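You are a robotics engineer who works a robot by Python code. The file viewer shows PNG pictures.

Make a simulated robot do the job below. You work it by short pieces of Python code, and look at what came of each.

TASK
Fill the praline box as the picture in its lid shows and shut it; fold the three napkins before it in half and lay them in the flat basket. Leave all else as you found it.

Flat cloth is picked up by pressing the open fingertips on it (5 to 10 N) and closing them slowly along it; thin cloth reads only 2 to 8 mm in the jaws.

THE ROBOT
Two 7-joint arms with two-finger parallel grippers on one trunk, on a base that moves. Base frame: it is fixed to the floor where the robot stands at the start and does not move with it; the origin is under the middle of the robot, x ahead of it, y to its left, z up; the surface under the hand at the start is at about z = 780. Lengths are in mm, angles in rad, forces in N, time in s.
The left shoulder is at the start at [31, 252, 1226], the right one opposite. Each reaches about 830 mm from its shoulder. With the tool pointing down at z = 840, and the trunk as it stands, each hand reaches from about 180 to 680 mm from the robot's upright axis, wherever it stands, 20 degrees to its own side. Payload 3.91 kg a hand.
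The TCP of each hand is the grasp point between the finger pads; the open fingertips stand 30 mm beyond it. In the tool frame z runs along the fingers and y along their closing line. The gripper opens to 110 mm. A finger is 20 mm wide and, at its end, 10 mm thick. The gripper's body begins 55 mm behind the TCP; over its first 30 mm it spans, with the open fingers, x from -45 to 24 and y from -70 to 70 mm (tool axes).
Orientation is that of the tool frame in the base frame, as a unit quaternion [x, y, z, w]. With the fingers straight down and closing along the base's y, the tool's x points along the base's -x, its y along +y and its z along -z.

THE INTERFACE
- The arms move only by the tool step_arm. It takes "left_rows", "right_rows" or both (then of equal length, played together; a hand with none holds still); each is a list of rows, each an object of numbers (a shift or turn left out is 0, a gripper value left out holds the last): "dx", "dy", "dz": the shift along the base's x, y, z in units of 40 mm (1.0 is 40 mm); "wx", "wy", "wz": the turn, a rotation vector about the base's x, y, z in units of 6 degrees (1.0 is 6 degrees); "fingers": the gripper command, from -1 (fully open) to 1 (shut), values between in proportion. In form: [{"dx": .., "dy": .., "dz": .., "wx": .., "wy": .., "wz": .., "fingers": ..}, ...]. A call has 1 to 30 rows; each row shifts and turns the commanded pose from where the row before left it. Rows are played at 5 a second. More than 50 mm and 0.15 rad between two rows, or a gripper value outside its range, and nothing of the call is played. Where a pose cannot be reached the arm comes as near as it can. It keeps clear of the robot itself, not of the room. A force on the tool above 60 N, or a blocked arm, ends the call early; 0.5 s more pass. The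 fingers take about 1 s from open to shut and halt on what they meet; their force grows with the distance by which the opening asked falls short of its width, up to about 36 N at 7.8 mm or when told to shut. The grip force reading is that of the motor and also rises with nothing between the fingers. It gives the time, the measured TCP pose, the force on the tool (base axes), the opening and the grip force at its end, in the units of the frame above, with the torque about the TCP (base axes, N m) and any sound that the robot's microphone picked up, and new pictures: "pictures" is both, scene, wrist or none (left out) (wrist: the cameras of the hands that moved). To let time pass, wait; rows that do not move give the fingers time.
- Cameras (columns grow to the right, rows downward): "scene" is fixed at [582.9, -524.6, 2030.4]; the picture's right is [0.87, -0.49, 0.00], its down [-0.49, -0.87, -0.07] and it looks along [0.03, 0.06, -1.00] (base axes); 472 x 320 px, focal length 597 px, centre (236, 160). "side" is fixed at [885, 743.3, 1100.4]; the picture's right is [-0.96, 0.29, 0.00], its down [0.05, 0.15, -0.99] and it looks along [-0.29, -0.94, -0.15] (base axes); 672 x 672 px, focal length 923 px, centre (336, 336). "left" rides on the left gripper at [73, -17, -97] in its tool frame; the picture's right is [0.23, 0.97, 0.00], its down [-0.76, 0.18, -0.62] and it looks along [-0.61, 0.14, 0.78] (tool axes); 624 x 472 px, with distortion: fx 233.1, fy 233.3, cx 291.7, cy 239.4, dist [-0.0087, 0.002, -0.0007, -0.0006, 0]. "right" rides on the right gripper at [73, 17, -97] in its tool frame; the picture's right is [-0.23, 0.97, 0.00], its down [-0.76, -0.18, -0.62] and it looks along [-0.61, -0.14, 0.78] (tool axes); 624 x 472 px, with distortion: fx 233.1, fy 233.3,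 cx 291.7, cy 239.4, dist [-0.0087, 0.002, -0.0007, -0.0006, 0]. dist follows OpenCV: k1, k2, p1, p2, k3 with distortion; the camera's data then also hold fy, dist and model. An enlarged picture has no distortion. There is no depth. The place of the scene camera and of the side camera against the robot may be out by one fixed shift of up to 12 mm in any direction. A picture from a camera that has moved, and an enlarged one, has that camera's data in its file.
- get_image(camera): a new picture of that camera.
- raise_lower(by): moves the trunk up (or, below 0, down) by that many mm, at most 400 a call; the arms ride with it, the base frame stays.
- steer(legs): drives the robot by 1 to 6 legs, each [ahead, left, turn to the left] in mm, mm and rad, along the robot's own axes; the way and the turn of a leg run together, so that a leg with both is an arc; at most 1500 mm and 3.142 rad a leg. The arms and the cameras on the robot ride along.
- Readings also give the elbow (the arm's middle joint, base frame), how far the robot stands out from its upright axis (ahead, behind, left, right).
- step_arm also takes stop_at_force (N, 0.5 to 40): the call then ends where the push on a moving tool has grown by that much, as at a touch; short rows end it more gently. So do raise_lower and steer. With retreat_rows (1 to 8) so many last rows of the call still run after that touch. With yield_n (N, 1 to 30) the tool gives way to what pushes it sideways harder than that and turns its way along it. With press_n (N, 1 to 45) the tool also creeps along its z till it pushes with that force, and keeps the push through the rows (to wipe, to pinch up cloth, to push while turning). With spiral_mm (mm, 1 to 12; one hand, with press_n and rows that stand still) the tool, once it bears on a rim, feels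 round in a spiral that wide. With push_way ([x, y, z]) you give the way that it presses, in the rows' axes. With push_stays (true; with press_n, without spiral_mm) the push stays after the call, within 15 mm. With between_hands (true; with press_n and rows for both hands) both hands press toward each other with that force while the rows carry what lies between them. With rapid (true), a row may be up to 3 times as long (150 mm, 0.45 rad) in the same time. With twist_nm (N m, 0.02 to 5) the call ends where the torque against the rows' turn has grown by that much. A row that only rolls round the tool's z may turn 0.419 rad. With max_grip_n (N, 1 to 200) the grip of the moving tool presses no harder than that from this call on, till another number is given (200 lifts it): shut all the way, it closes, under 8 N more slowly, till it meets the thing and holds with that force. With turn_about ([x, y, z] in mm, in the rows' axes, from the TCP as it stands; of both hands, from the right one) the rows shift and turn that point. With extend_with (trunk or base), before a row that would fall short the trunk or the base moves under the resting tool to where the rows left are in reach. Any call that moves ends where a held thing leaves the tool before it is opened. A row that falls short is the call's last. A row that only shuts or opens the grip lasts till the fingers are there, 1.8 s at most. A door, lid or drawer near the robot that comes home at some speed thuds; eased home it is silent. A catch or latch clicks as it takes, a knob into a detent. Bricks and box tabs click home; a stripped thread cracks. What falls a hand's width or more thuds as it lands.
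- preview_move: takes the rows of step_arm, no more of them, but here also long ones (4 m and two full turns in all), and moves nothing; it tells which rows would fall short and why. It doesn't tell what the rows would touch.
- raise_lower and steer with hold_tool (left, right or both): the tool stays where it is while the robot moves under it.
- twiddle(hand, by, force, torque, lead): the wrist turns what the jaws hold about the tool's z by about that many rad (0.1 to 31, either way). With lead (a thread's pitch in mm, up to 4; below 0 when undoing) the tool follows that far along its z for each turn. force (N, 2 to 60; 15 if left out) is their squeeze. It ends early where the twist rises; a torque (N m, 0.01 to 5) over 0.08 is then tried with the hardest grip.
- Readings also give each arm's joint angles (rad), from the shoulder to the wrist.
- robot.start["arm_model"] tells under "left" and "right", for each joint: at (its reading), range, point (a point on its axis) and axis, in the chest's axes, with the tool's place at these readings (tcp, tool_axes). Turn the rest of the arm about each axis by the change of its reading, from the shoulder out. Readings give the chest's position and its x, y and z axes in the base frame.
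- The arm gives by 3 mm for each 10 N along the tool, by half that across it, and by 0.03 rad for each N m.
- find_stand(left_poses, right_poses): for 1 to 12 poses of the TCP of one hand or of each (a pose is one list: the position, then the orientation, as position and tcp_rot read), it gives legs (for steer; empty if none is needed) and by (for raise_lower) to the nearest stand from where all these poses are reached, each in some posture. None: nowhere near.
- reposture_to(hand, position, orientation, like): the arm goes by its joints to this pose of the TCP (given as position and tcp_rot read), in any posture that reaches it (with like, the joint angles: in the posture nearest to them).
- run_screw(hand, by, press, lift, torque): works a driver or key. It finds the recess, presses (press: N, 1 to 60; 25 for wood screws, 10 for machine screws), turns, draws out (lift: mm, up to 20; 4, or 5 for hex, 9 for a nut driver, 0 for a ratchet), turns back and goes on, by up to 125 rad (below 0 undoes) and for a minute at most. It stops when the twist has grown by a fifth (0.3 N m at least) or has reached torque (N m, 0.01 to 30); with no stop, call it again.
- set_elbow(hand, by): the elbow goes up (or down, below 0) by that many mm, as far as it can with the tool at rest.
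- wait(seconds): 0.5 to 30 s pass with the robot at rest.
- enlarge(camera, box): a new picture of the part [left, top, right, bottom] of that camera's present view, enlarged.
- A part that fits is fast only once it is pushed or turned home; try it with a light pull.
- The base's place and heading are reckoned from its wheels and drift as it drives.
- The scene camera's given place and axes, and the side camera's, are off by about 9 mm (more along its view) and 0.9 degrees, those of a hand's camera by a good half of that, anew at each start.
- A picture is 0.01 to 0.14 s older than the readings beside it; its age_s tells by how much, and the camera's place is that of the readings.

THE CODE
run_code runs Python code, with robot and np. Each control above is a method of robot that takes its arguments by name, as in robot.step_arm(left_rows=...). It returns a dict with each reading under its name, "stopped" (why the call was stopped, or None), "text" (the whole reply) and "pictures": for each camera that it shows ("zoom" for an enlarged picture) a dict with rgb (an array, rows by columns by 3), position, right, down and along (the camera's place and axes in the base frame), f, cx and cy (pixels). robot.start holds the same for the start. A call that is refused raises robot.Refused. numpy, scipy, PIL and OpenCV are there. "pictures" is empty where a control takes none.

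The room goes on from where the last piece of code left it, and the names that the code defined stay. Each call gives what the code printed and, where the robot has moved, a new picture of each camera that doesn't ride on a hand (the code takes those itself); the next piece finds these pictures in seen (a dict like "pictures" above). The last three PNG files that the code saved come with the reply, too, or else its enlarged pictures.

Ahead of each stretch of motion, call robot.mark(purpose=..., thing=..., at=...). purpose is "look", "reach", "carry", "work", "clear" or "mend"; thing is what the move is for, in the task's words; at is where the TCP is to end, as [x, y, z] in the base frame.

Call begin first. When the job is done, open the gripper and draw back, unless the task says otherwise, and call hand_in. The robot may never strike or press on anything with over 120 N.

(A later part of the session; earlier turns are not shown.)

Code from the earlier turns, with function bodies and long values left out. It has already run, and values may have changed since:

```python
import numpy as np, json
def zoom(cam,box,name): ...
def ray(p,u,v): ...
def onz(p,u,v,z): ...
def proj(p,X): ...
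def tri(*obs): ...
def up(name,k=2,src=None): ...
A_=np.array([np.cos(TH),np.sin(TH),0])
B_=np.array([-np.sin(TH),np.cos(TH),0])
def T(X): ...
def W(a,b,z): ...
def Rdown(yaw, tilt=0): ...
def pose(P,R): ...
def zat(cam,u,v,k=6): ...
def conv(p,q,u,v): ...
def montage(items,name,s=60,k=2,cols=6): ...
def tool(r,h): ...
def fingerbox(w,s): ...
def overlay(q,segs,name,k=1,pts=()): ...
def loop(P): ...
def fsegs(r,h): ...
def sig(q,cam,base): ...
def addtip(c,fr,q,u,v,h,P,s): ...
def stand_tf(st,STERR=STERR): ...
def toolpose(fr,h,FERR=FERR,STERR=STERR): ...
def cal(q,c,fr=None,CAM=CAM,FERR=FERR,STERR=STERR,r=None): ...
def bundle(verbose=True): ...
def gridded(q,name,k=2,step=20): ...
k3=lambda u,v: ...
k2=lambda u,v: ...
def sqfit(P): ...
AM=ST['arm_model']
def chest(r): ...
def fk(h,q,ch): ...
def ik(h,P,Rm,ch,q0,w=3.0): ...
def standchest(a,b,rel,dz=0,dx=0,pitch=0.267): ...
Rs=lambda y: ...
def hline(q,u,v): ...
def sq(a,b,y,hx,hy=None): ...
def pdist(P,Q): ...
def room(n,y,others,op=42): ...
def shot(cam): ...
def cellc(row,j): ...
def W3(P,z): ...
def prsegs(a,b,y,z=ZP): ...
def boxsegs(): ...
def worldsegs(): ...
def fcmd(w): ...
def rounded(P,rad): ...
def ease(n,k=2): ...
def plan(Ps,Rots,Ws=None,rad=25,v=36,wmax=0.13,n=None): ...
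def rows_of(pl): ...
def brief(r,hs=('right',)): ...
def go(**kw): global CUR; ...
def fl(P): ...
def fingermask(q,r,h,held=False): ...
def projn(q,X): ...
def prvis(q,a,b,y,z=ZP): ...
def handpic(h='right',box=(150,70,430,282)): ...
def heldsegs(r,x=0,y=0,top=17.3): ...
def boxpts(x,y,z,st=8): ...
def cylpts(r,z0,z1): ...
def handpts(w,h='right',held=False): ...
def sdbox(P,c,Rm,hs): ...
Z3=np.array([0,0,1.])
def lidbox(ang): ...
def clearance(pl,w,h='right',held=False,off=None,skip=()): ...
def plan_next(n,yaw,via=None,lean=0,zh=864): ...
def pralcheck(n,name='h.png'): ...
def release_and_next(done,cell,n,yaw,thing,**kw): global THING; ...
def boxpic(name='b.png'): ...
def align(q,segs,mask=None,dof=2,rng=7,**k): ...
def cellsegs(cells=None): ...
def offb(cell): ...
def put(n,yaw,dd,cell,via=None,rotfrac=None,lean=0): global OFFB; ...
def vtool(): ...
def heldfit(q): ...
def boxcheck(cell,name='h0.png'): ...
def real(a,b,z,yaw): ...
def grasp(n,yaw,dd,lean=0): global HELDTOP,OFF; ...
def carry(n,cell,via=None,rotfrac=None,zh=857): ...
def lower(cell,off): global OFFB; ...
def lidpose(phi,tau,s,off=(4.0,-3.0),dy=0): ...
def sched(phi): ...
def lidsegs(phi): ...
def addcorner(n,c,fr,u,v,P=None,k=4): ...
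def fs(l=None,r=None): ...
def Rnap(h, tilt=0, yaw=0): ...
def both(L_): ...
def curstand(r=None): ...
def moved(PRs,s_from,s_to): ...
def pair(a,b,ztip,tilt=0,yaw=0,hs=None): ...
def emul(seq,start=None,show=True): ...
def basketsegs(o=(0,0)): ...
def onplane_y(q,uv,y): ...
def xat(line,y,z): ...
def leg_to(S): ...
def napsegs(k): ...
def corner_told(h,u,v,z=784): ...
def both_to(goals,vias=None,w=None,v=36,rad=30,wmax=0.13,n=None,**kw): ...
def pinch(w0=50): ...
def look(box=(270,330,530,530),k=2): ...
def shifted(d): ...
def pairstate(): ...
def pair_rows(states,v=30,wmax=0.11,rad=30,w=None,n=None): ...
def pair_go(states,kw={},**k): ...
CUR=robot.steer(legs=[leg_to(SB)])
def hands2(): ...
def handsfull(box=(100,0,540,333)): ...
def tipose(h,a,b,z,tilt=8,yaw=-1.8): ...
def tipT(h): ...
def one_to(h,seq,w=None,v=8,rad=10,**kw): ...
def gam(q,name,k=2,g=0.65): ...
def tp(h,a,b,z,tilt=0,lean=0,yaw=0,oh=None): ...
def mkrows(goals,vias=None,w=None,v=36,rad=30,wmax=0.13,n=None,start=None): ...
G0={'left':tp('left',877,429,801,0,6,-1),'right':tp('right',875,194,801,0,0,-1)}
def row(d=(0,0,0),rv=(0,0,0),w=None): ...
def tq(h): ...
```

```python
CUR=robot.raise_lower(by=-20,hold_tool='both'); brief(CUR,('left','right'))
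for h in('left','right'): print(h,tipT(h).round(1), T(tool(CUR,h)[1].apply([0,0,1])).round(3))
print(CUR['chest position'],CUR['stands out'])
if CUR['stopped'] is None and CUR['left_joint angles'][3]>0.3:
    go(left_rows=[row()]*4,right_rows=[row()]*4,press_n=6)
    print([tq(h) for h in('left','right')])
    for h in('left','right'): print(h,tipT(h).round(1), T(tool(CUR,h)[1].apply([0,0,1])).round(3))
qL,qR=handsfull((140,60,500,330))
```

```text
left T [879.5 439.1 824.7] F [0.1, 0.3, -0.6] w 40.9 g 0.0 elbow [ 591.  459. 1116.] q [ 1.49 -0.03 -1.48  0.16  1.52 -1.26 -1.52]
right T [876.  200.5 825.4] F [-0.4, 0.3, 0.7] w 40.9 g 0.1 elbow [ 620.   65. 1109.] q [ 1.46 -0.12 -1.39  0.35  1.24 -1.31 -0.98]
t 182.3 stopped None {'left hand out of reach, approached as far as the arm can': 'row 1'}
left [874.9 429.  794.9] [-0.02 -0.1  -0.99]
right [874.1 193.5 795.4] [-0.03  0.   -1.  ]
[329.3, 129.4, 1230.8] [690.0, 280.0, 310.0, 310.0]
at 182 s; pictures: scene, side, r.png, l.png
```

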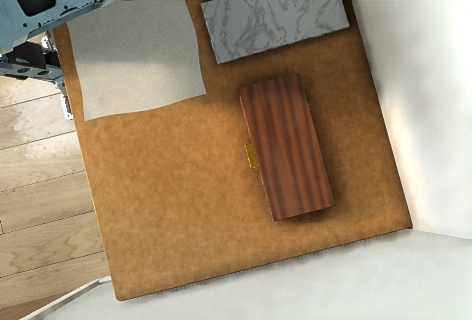

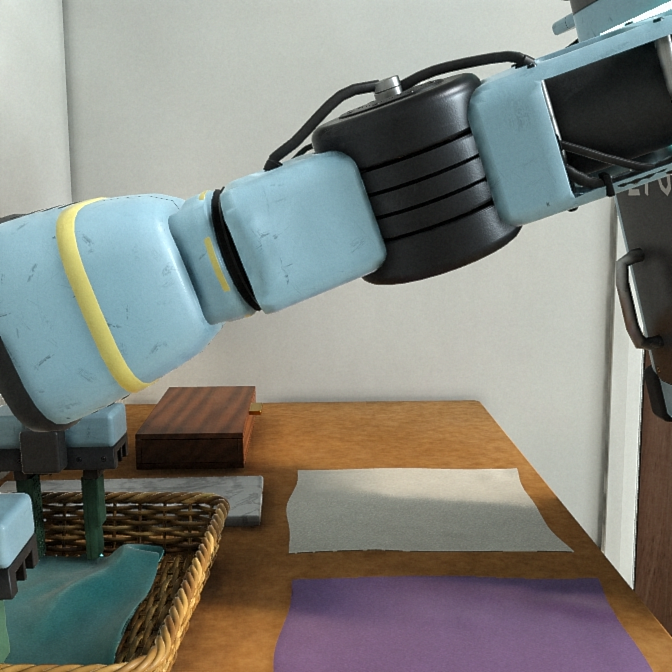

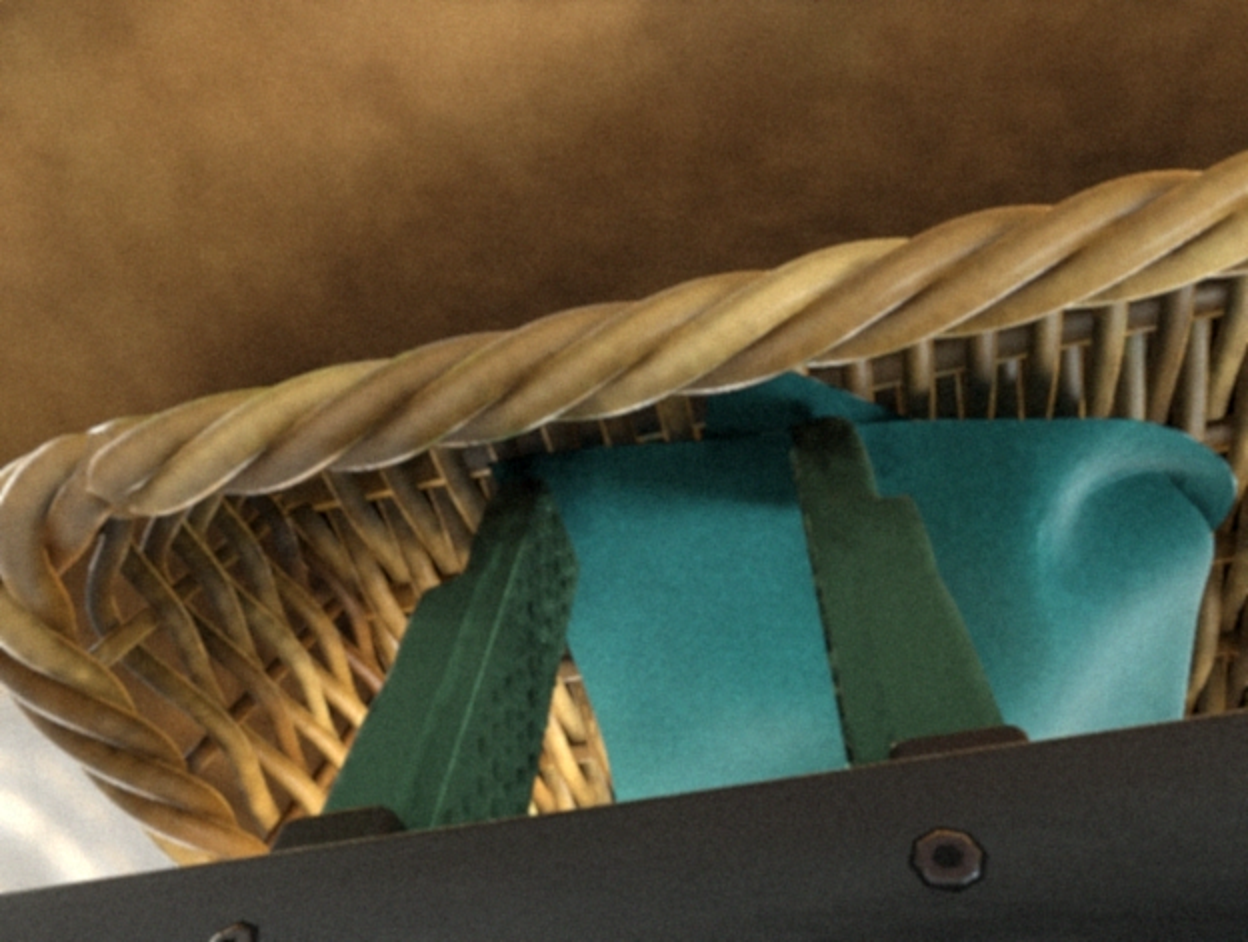

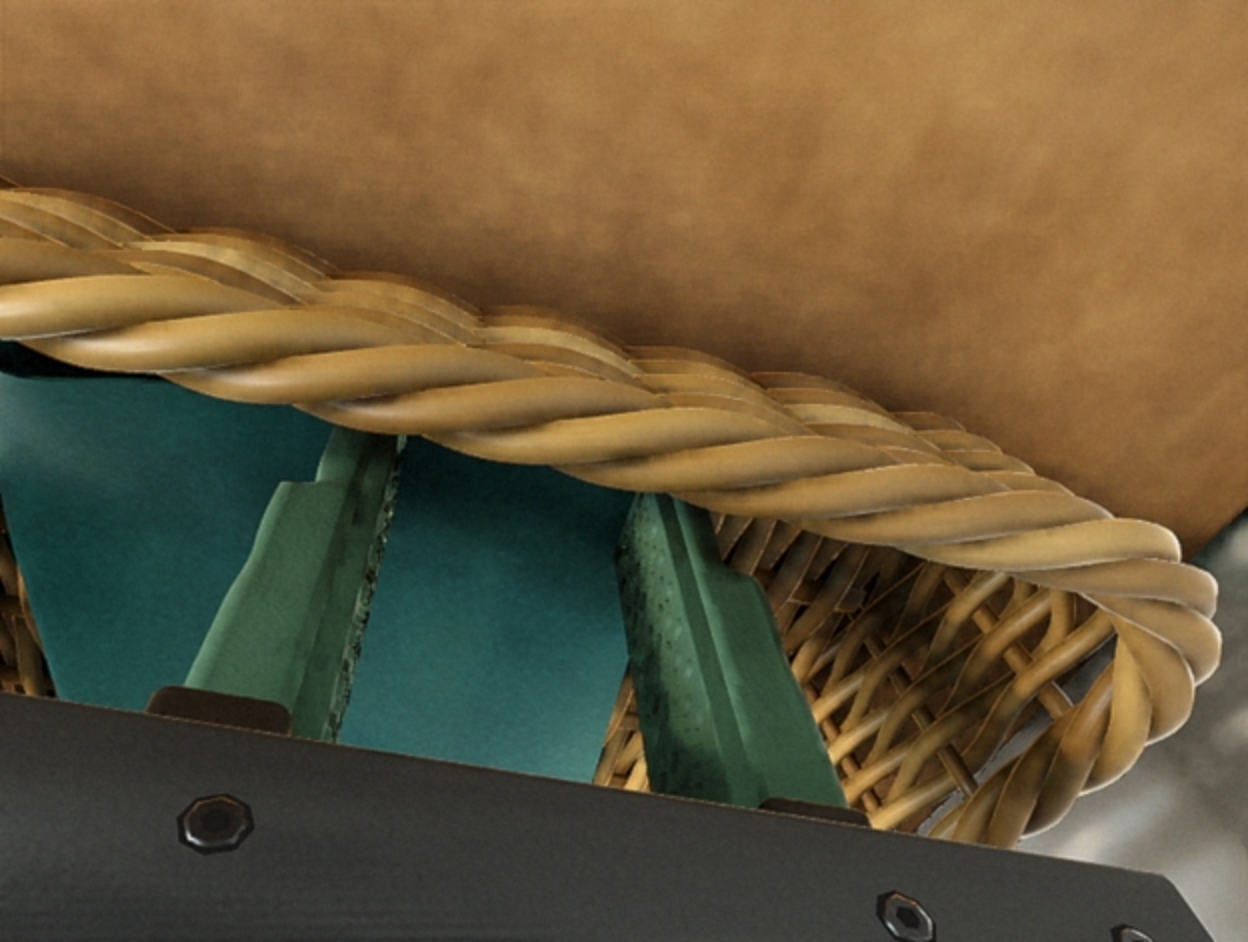

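```python
rl=[row((-2.6,0.8,0),(-1.5,-1.3,0))]
print(robot.preview_move(left_rows=rl+[row((0,0,-6))])['text'])
go(left_rows=rl+[row()]*4,right_rows=[row((1,0,0))]+[row()]*4,press_n=6)
print([tq(h) for h in('left','right')])
for h in('left','right'): print(h,tipT(h).round(1), T(tool(CUR,h)[1].apply([0,0,1])).round(3))
qL,qR=handsfull((140,60,500,330))
```

```text
every row is in reach
left T [880.1 439.1 822.1] F [0.1, 0.4, 0.1] w 39.9 g 0.2 elbow [ 592.  447. 1117.] q [ 1.49 -0.07 -1.46  0.07  1.54 -1.24 -1.58]
right T [877.2 200.5 823.2] F [-0.2, 0.3, 0.6] w 40.9 g 0.0 elbow [ 617.   77. 1112.] q [ 1.46 -0.16 -1.38  0.27  1.25 -1.3  -1.02]
t 183.4 stopped None {'left hand out of reach, approached as far as the arm can': 'row 1 (row 1: joint 4 at its end (1 is at the shoulder); short by 1.0 mm and 0.017 rad)', "left joints allow a turn about the tool's z of": [1.222, -4.538], "right joints allow a turn about the tool's z of": [4.014, -1.92]}
[(array([-0.07, -0.03,  0.01]), array([-0. ,  0.4,  0.1])), (array([-0.04, -0.05,  0.01]), array([-0.3,  0.2,  0.6]))]
left [875.9 428.6 792.3] [-0.01 -0.12 -0.99]
right [875.4 193.5 793.2] [-0.03  0.   -1.  ]
at 183 s; pictures: scene, side, r.png, l.png
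```

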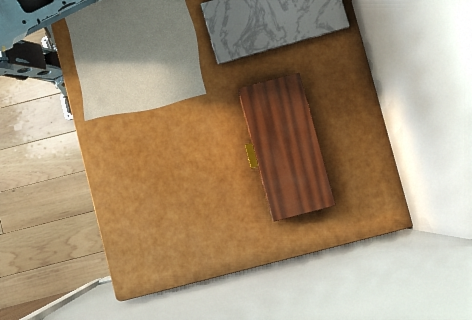

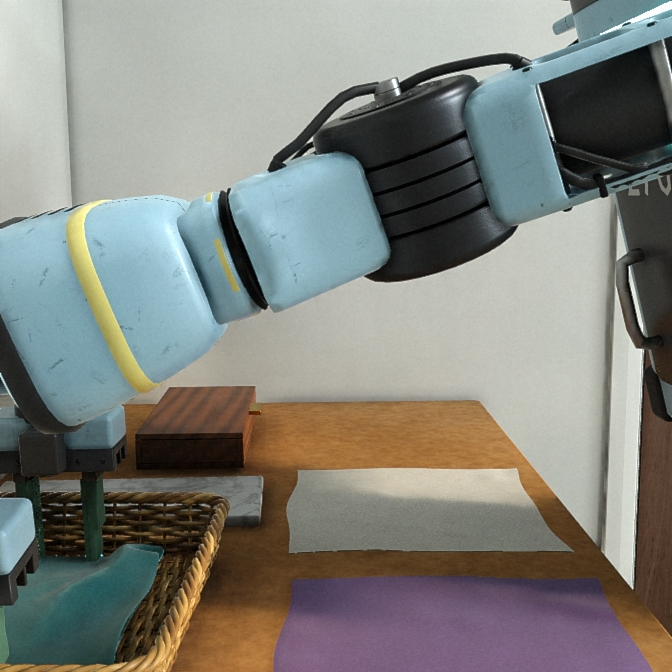

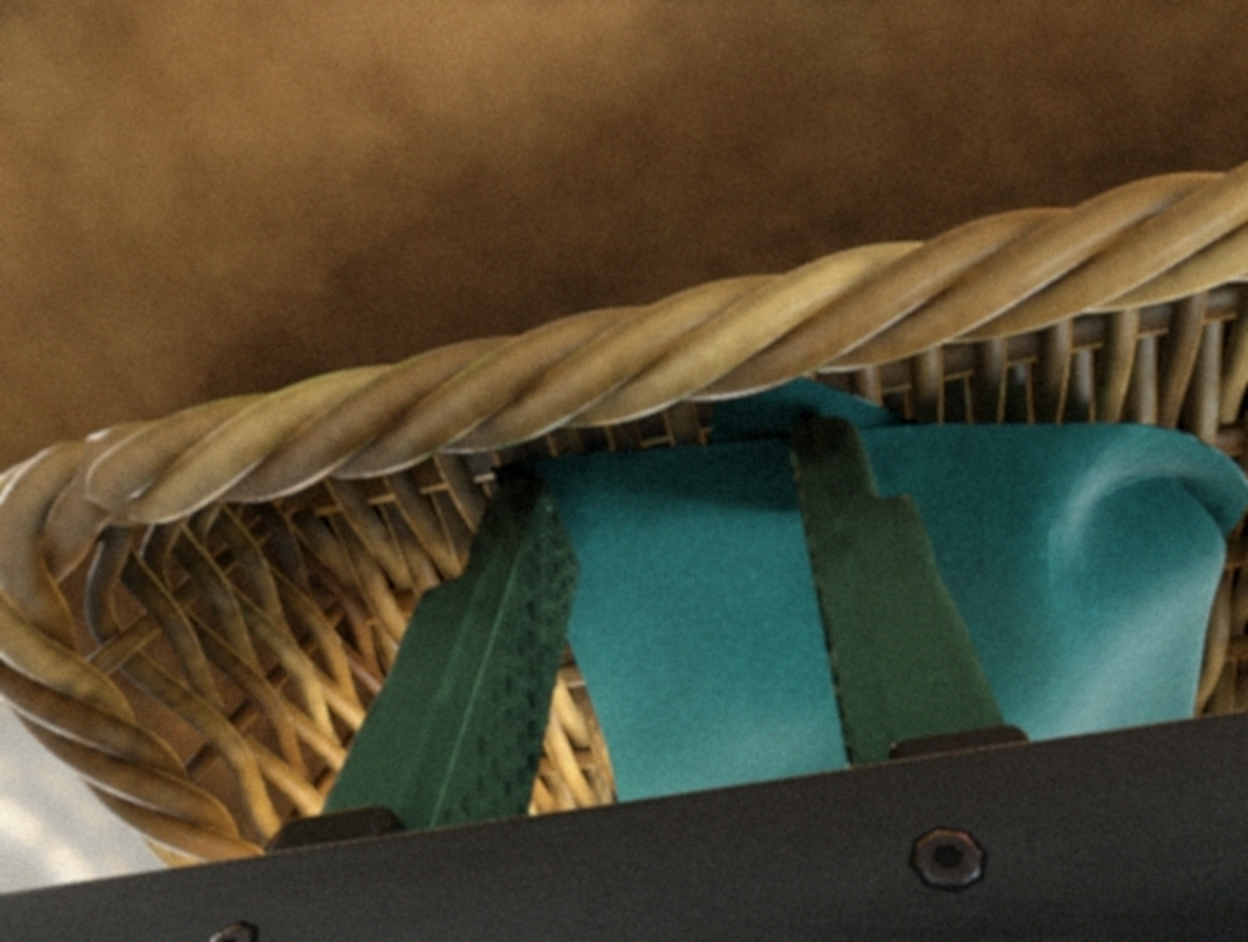

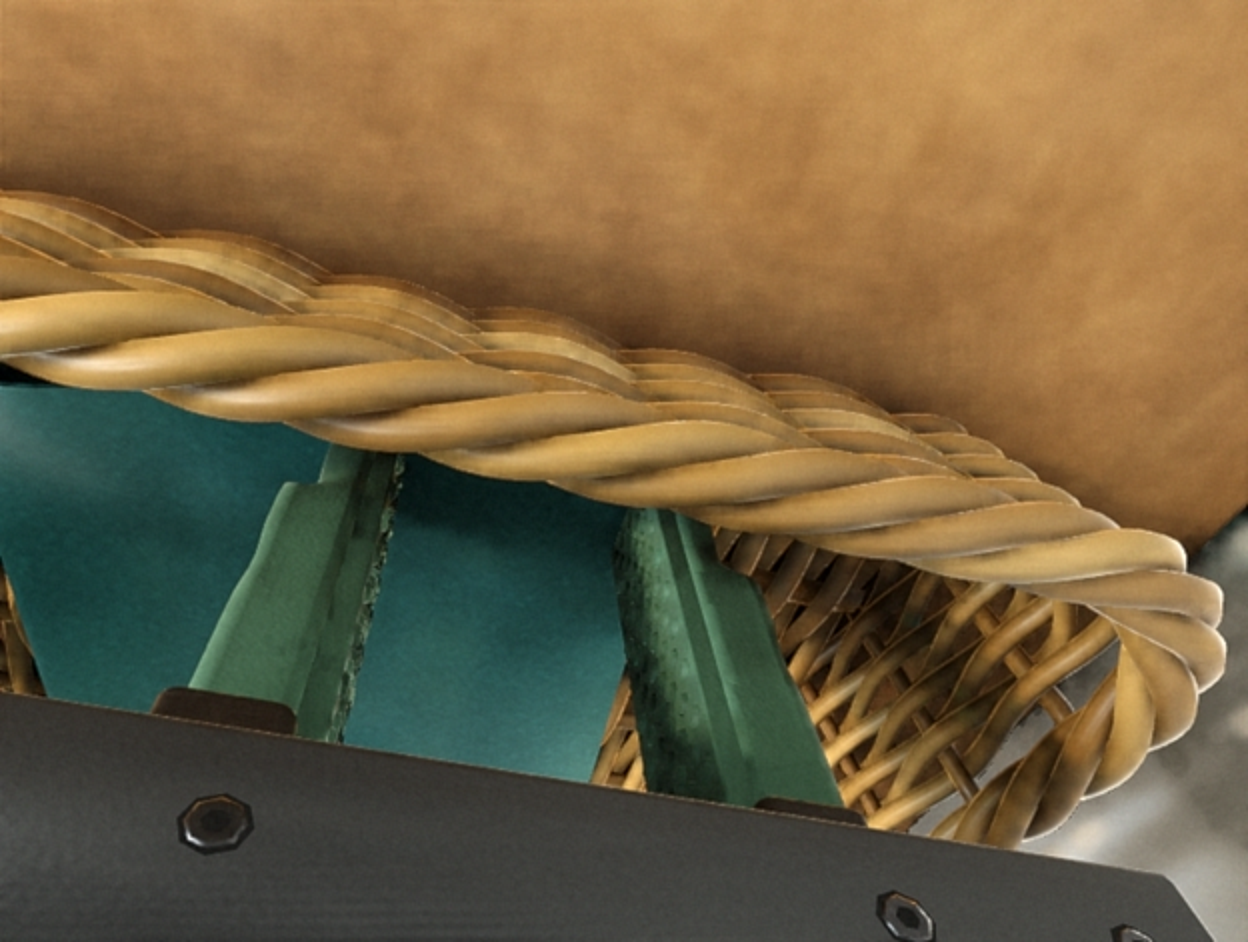

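```python
Lp=tp('left',873,429.5,802,1.0,7,-1)
one_to('left',[Lp],v=6)
CUR=robot.raise_lower(by=-25,hold_tool='both'); brief(CUR,('left','right'))
for h in('left','right'): print(h,tipT(h).round(1), T(tool(CUR,h)[1].apply([0,0,1])).round(3))
print(CUR['chest position'],CUR['stands out'])
qL,qR=handsfull((140,60,500,330))
```

```text
Traceback (most recent call last):
  File "code77", line 3, in <module>
    one_to('left',[Lp],v=6)
    ~~~~~~^^^^^^^^^^^^^^^^^
  File "code64", line 5, in one_to
    pv=robot.preview_move(**{h+'_rows':rows})['text']; assert 'every row' in pv,pv
                                                              ^^^^^^^^^^^^^^^^^
AssertionError: left hand would fall short: row 1, 2 (row 1: joint 4 at its end (1 is at the shoulder); short by 6.0 mm and 0.017 rad; another posture of the arm reaches the last pose; with extend_with the robot looks for a place from which the rows are in reach)
at 183 s; pictures: scene, side
```

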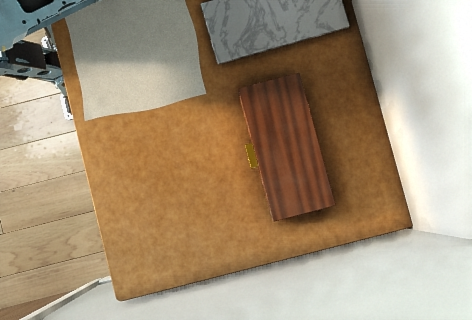

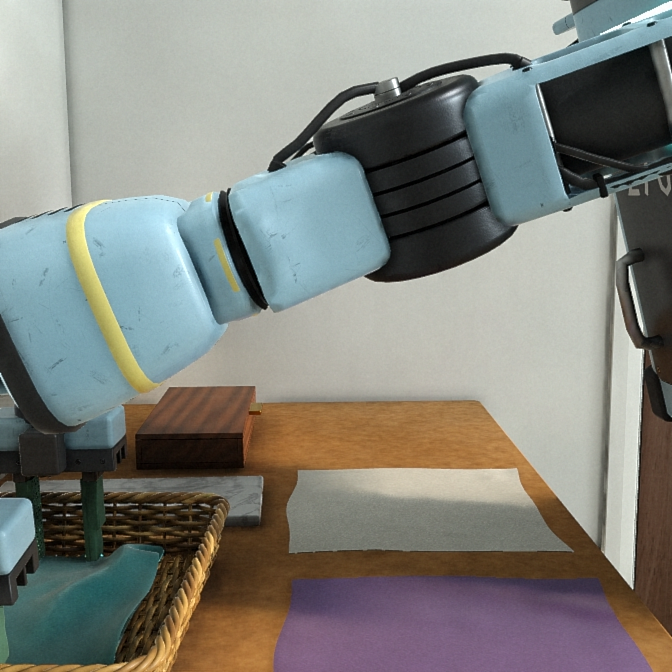

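```python
print([j['range'] for j in robot.start['arm_model']['left']['joints']] if 'joints' in robot.start['arm_model']['left'] else robot.start['arm_model']['left'].keys())
for d in [(0,0,5),(0,0,12),(-5,0,12),(-10,0,20),(0,0,25),(-20,0,30)]:
    print(d,robot.preview_move(left_rows=[row(d)])['text'][:200])
print(CUR['left_joint angles'])
```

```text
dict_keys(['at', 'range', 'point', 'axis', 'slides', 'tcp', 'tool_axes'])
(0, 0, 5) left hand would fall short: row 1 (row 1: joint 4 at its end (1 is at the shoulder); short by 5.0 mm and 0.0 rad; another posture of the arm reaches the last pose; with extend_with the robot looks for
(0, 0, 12) left hand would fall short: row 1 (row 1: joint 4 at its end (1 is at the shoulder); short by 13.0 mm and 0.0 rad; another posture of the arm reaches the last pose; with extend_with the robot looks fo
(-5, 0, 12) left hand would fall short: row 1 (row 1: joint 4 at its end (1 is at the shoulder); short by 14.0 mm and 0.0 rad; another posture of the arm reaches the last pose; with extend_with the robot looks fo
(-10, 0, 20) left hand would fall short: row 1 (row 1: joint 4 at its end (1 is at the shoulder); short by 23.0 mm and 0.0 rad; another posture of the arm reaches the last pose; with extend_with the robot looks fo
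(0, 0, 25) left hand would fall short: row 1 (row 1: joint 4 at its end (1 is at the shoulder); short by 25.0 mm and 0.0 rad; another posture of the arm reaches the last pose; with extend_with the robot looks fo
(-20, 0, 30) left hand would fall short: row 1 (row 1: joint 4 at its end (1 is at the shoulder); short by 37.0 mm and 0.0 rad; another posture of the arm reaches the last pose; with extend_with the robot looks fo
[1.492, -0.065, -1.456, 0.07, 1.536, -1.237, -1.581]
at 183 s; pictures: scene, side
```

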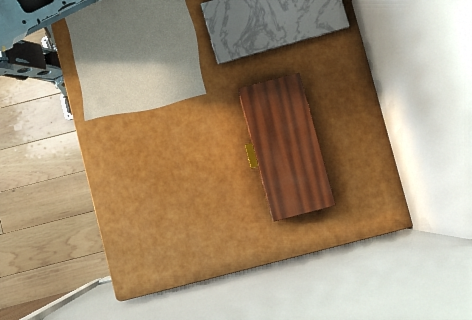

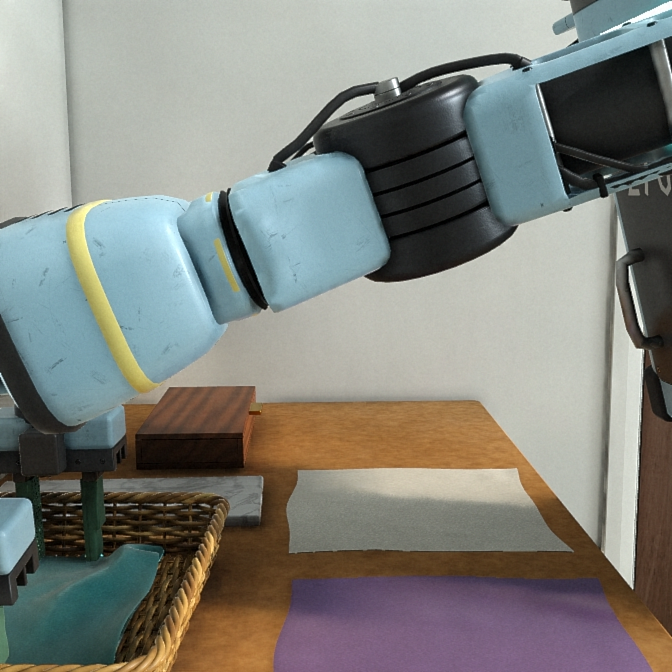

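```python
print(AM['left']['range'])
ch=(np.array(CUR['chest position']),np.array(CUR['chest axes']).T)
q0=np.array(CUR['left_joint angles']); p0,R0,pts=fk('left',q0,ch); pt,Rt=tool(CUR,'left'); print((p0-pt).round(1))
for j4 in (0.0,0.07,0.15,0.2,0.3,0.4,0.5):
    q=q0.copy(); q[3]=j4; _,_,pp=fk('left',q,ch); print(j4,np.linalg.norm(pp[5]-pp[1]).round(2))
Lp=tp('left',873,429,808,0,7,-1)
q1,e=ik('left',Lp[0]+(p0-pt),Lp[1].as_matrix(),ch,np.array([1.49,0.1,-1.49,0.45,1.5,-1.25,-1.38]),w=1.0); print(q1.round(3),e)
for s in np.linspace(0,1,9):
    p,R_,_=fk('left',q0+(q1-q0)*s,ch); print(round(s,2),(T(p-(p0-pt)+R_@[0,0,30])-[4,7,0]).round(1))
```

```text
[[-1.15192, 2.96706], [-0.40143, 2.56563], [-2.56563, 2.56563], [0.03491, 2.51327], [-2.86234, 2.86234], [-2.00713, 2.00713], [-3.00197, 3.00197]]
[-0.7 -0.3 -0.2]
0.0 640.1
0.07 641.81
0.15 642.8
0.2 642.9
0.3 641.89
0.4 639.28
0.5 635.07
[ 1.5   0.16 -1.49  0.54  1.5  -1.26 -1.32] 0.003017117801528232
0.0 [875.9 428.5 792.3]
0.12 [877.8 428.5 794.2]
0.25 [879.  428.5 796.1]
0.38 [879.5 428.5 798.1]
0.5 [879.5 428.5 800.1]
0.62 [878.8 428.6 802. ]
0.75 [877.5 428.7 804. ]
0.88 [875.5 428.8 806. ]
1.0 [873. 429. 808.]
at 183 s; pictures: none, as the robot has not moved
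```

```python
robot.mark(purpose='mend',thing='teal napkin',at=[float(x) for x in Lp[0]])
CUR=robot.reposture_to(hand='left',position=[float(x) for x in Lp[0]],orientation=[float(x) for x in Lp[1].as_quat()],like=[float(x) for x in q1]); brief(CUR,('left','right'))
for h in('left','right'): print(h,tipT(h).round(1))
if CUR['stopped'] is None and CUR['left_joint angles'][3]>0.4:
    CUR=robot.raise_lower(by=-30,hold_tool='both'); brief(CUR,('left','right'))
for h in('left','right'): print(h,tipT(h).round(1), T(tool(CUR,h)[1].apply([0,0,1])).round(3))
print(CUR['chest position'],CUR['stands out'])
qL,qR=handsfull((140,60,500,330))
```

```text
left T [876.9 440.7 838.2] F [0.3, 0.4, -0.6] w 39.9 g 0.1 elbow [ 588.  520. 1116.] q [ 1.5   0.16 -1.48  0.53  1.49 -1.27 -1.33]
right T [877.1 200.5 823.2] F [0.0, -0.2, 0.9] w 40.9 g 0.0 elbow [ 618.   75. 1111.] q [ 1.46 -0.16 -1.38  0.27  1.25 -1.3  -1.02]
t 185.0 stopped None {}
left [872.8 430.1 808.4]
right [875.3 193.5 793.2]
left T [877.6 440.4 839.4] F [0.2, 0.3, -0.7] w 39.9 g 0.0 elbow [ 596.  570. 1092.] q [ 1.61  0.3  -1.45  0.85  1.44 -1.33 -1.15]
right T [878.  200.3 824.3] F [-0.1, 0.1, 0.9] w 40.9 g 0.1 elbow [ 650.    7. 1075.] q [ 1.56  0.06 -1.39  0.76  1.22 -1.43 -0.77]
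t 186.7 stopped None {}
left [873.6 429.8 809.6] [-0.   -0.12 -0.99]
right [876.3 193.4 794.3] [-0.02  0.   -1.  ]
[346.2, 125.8, 1198.2] [690.0, 280.0, 390.0, 320.0]
at 187 s; pictures: scene, side, r.png, l.png
```

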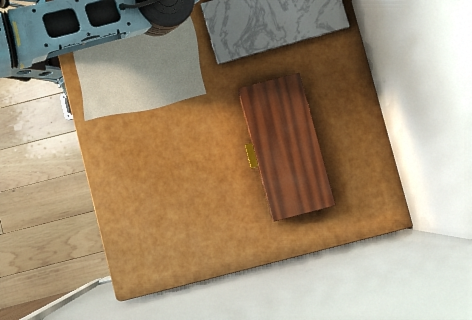

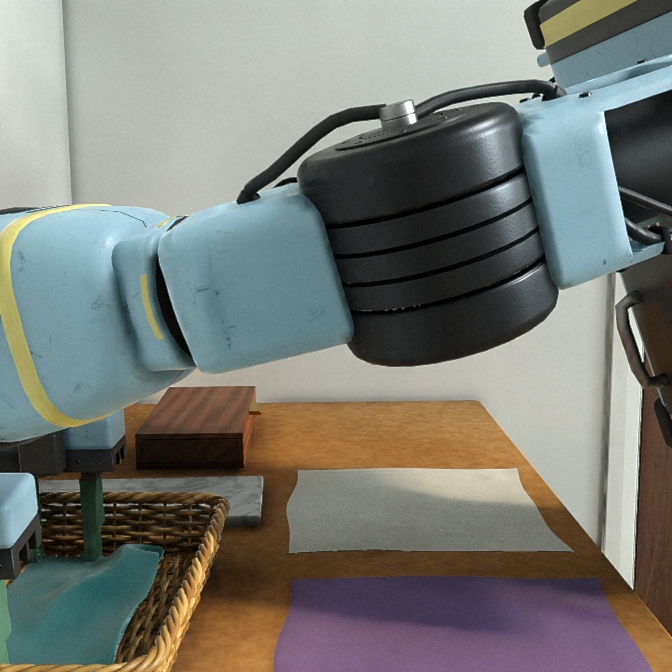

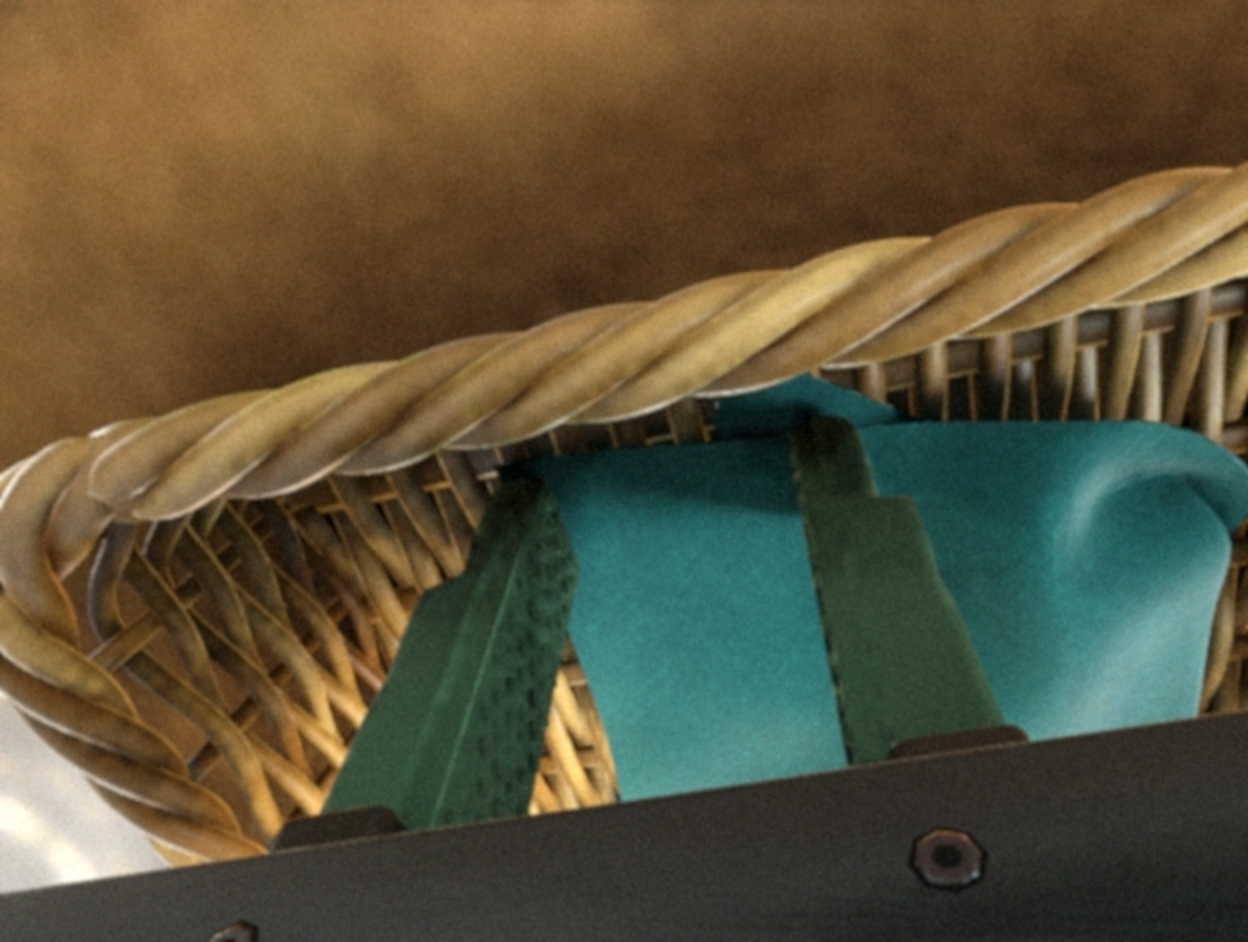

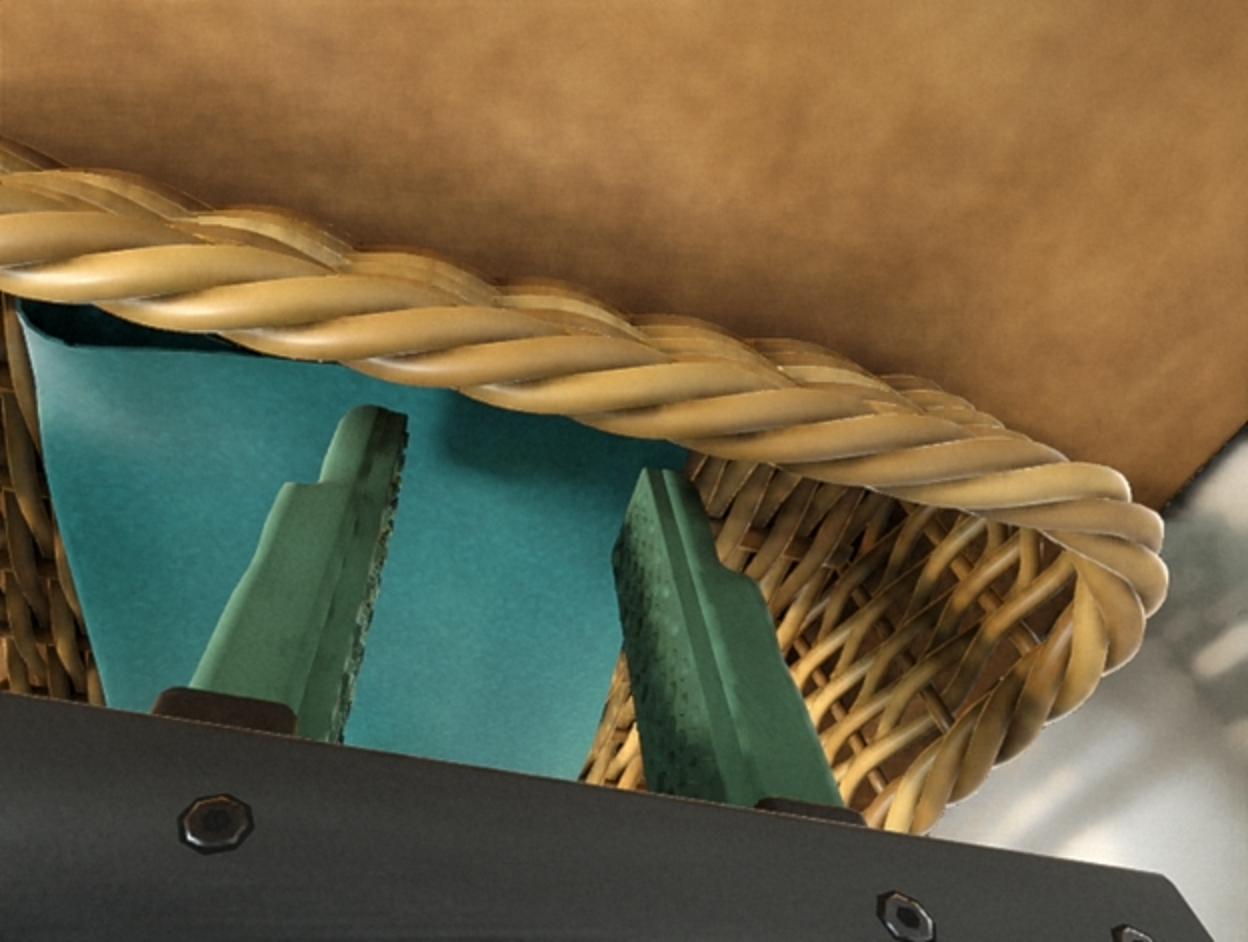

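```python
for n,(u,v),z in [('side',(240,356),793),('side',(330,362),793),('far',(688,452),793),('far',(620,655),793),('far',(582,778),793)]:
    print(n,(T(onz(qL,*k2(u,v),z))-[4,7,0]).round(1))
for n,(u,v),z in [('corner',(500,468),792),('side',(700,443),792),('far',(622,800),792),('lowfar',(715,435),791)]:
    print(n,(T(onz(qR,*k2(u,v),z))-[1,7,0]).round(1))
robot.mark(purpose='mend',thing='teal napkin',at=[float(x) for x in Lp[0]-[0,0,16]])
go(left_rows=[row((1,0,-7),(0,0.3,0)),row((1,0,-6),(0,0.3,0))]+[row()]*4,right_rows=[row((-0.5,0,0)),row((-0.5,0,0))]+[row()]*4,press_n=6)
print([tq(h) for h in('left','right')])
for h in('left','right'): print(h,tipT(h).round(1), T(tool(CUR,h)[1].apply([0,0,1])).round(3))
qL,qR=handsfull((140,60,500,330))
```

```text
side [822.8 435.7 793. ]
side [838.6 438.2 793. ]
far [907.  435.2 793. ]
far [911.5 376.6 793. ]
far [916.5 323.  793. ]
corner [905.1 180.7 792. ]
side [870.9 184.7 792. ]
far [911.2 269.6 792. ]
lowfar [868.2 184.4 791. ]
left T [879.6 439.2 822.7] F [0.3, 0.4, 5.8] w 39.9 g 0.1 elbow [ 597.  557. 1084.] q [ 1.59  0.27 -1.45  0.77  1.43 -1.31 -1.19]
right T [876.  200.9 821.9] F [0.3, 0.5, 6.8] w 38.0 g 0.6 elbow [ 649.    7. 1073.] q [ 1.55  0.06 -1.39  0.76  1.21 -1.42 -0.76]
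t 188.3 stopped None {'left_mean force': [0.0, 1.18, 7.42], 'right_mean force': [-0.14, -0.29, 6.37], "left joints allow a turn about the tool's z of": [1.745, -4.189], "right joints allow a turn about the tool's z of": [3.84, -2.269]}
[(array([-0.04, -0.15,  0.01]), array([0.2, 0.5, 5.8])), (array([ 0.06, -0.13,  0.  ]), array([0.1, 0.6, 6.8]))]
left [875.4 428.6 792.9] [-0.01 -0.12 -0.99]
right [874.5 194.  791.9] [-0.02  0.   -1.  ]
at 188 s; pictures: scene, side, r.png, l.png
```

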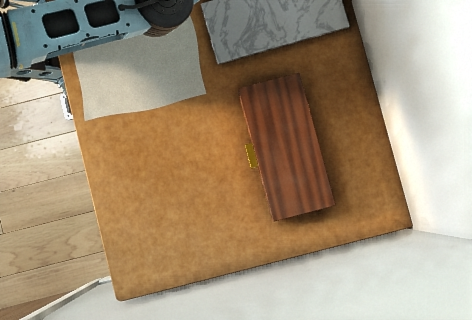

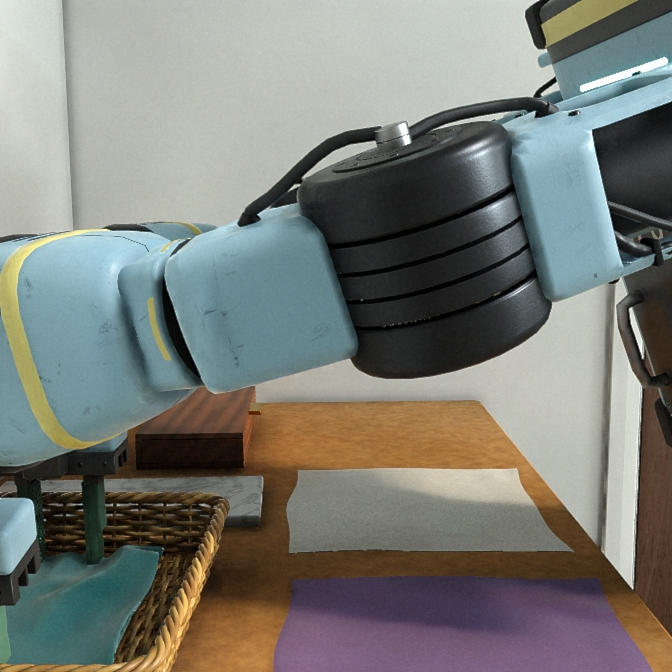

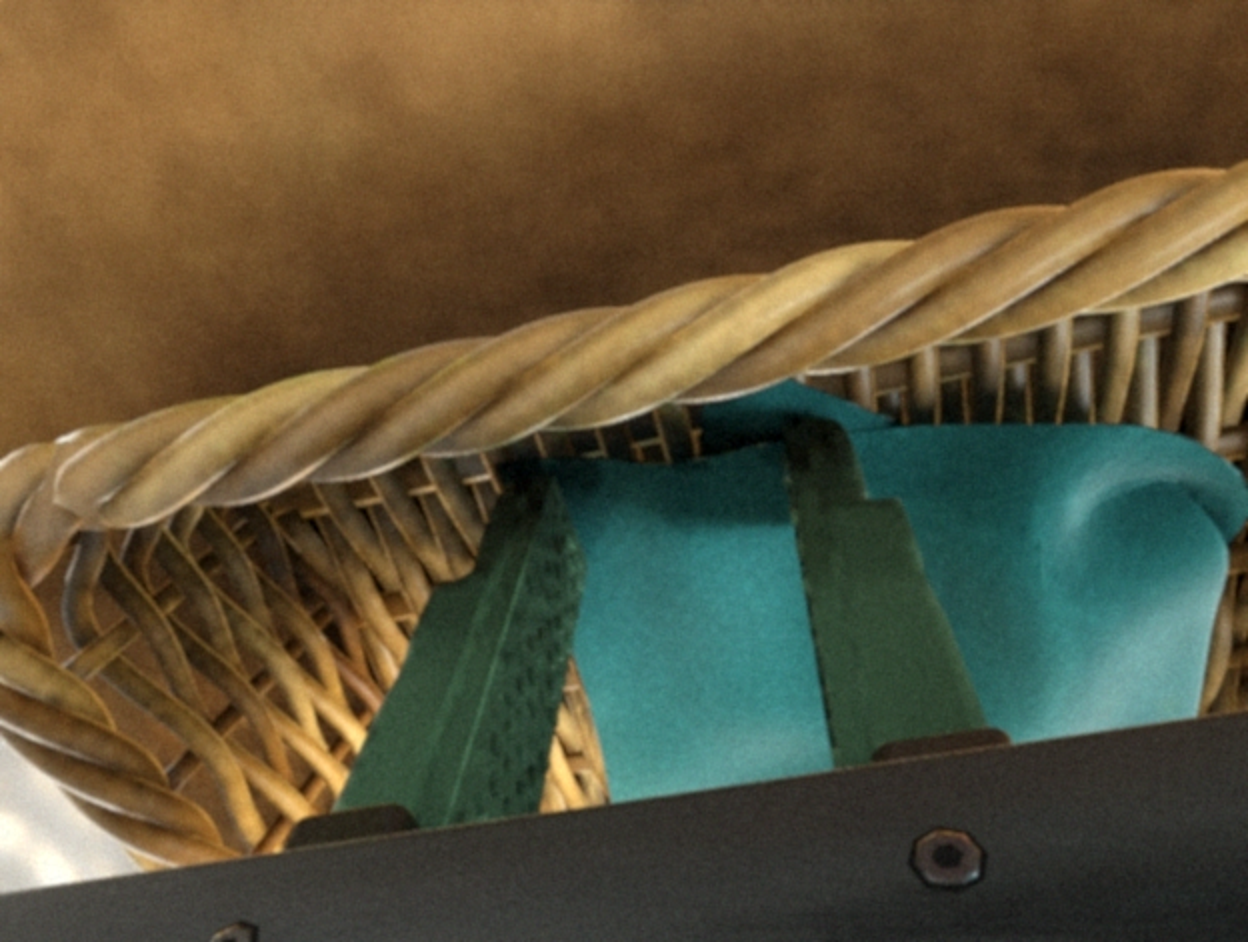

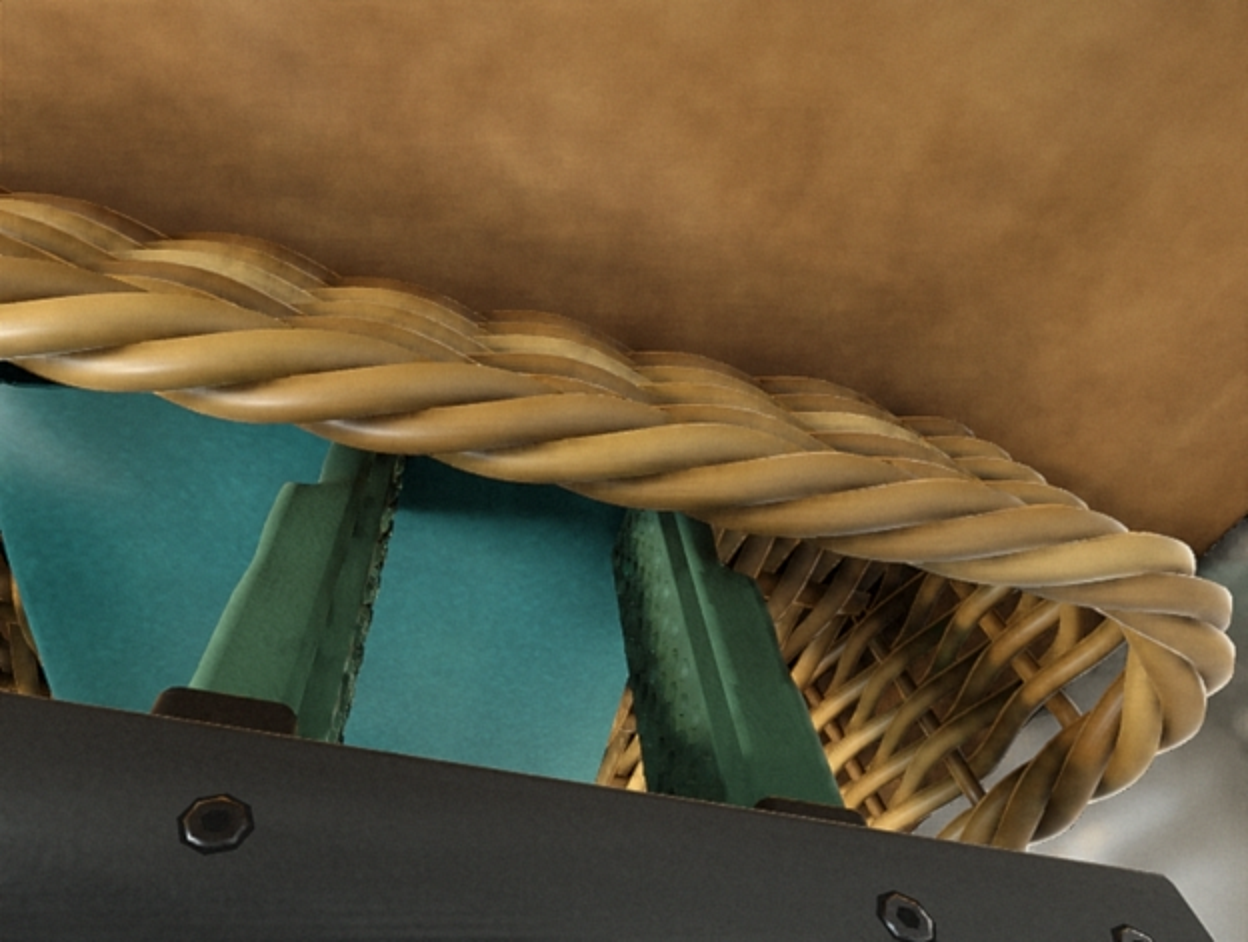

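```python
robot.mark(purpose='mend',thing='teal napkin',at=[float(x) for x in tool(CUR,'right')[0]-A_*17])
ws=[35,31,27,23,19,15,11,7]
rl=[row((0,0,0),(0,-0.5,0))]+[row((-2,0,0),w=w) for w in ws]+[row((-1,0,0),w=0),row(w=0)]
rr=[row()]+[row((-2,0,0),w=w) for w in ws]+[row((-1,0,0),w=0),row(w=0)]
go(left_rows=rl,right_rows=rr,press_n=6)
print([tq(h) for h in('left','right')])
for h in('left','right'): print(h,tipT(h).round(1), T(tool(CUR,h)[1].apply([0,0,1])).round(3))
qL,qR=handsfull((140,60,500,330))
```

```text
left T [863.6 438.7 822.6] F [1.9, 0.0, 6.4] w 2.0 g 35.8 elbow [ 588.  581. 1081.] q [ 1.57  0.34 -1.45  0.93  1.41 -1.31 -1.11]
right T [860.4 202.  822.5] F [1.1, 0.4, 5.6] w 2.0 g 34.3 elbow [ 649.  -12. 1067.] q [ 1.54  0.12 -1.39  0.9   1.2  -1.44 -0.69]
t 190.8 stopped None {"left joints allow a turn about the tool's z of": [1.745, -4.189], "right joints allow a turn about the tool's z of": [3.84, -2.269]}
[(array([-0.02, -0.07,  0.01]), array([1.8, 0.5, 6.4])), (array([-0.02, -0.09, -0.01]), array([0.9, 0.7, 5.6]))]
left [859.7 428.  792.8] [ 0.   -0.12 -0.99]
right [858.8 195.  792.5] [-0.02  0.   -1.  ]
at 191 s; pictures: scene, side, r.png, l.png
```

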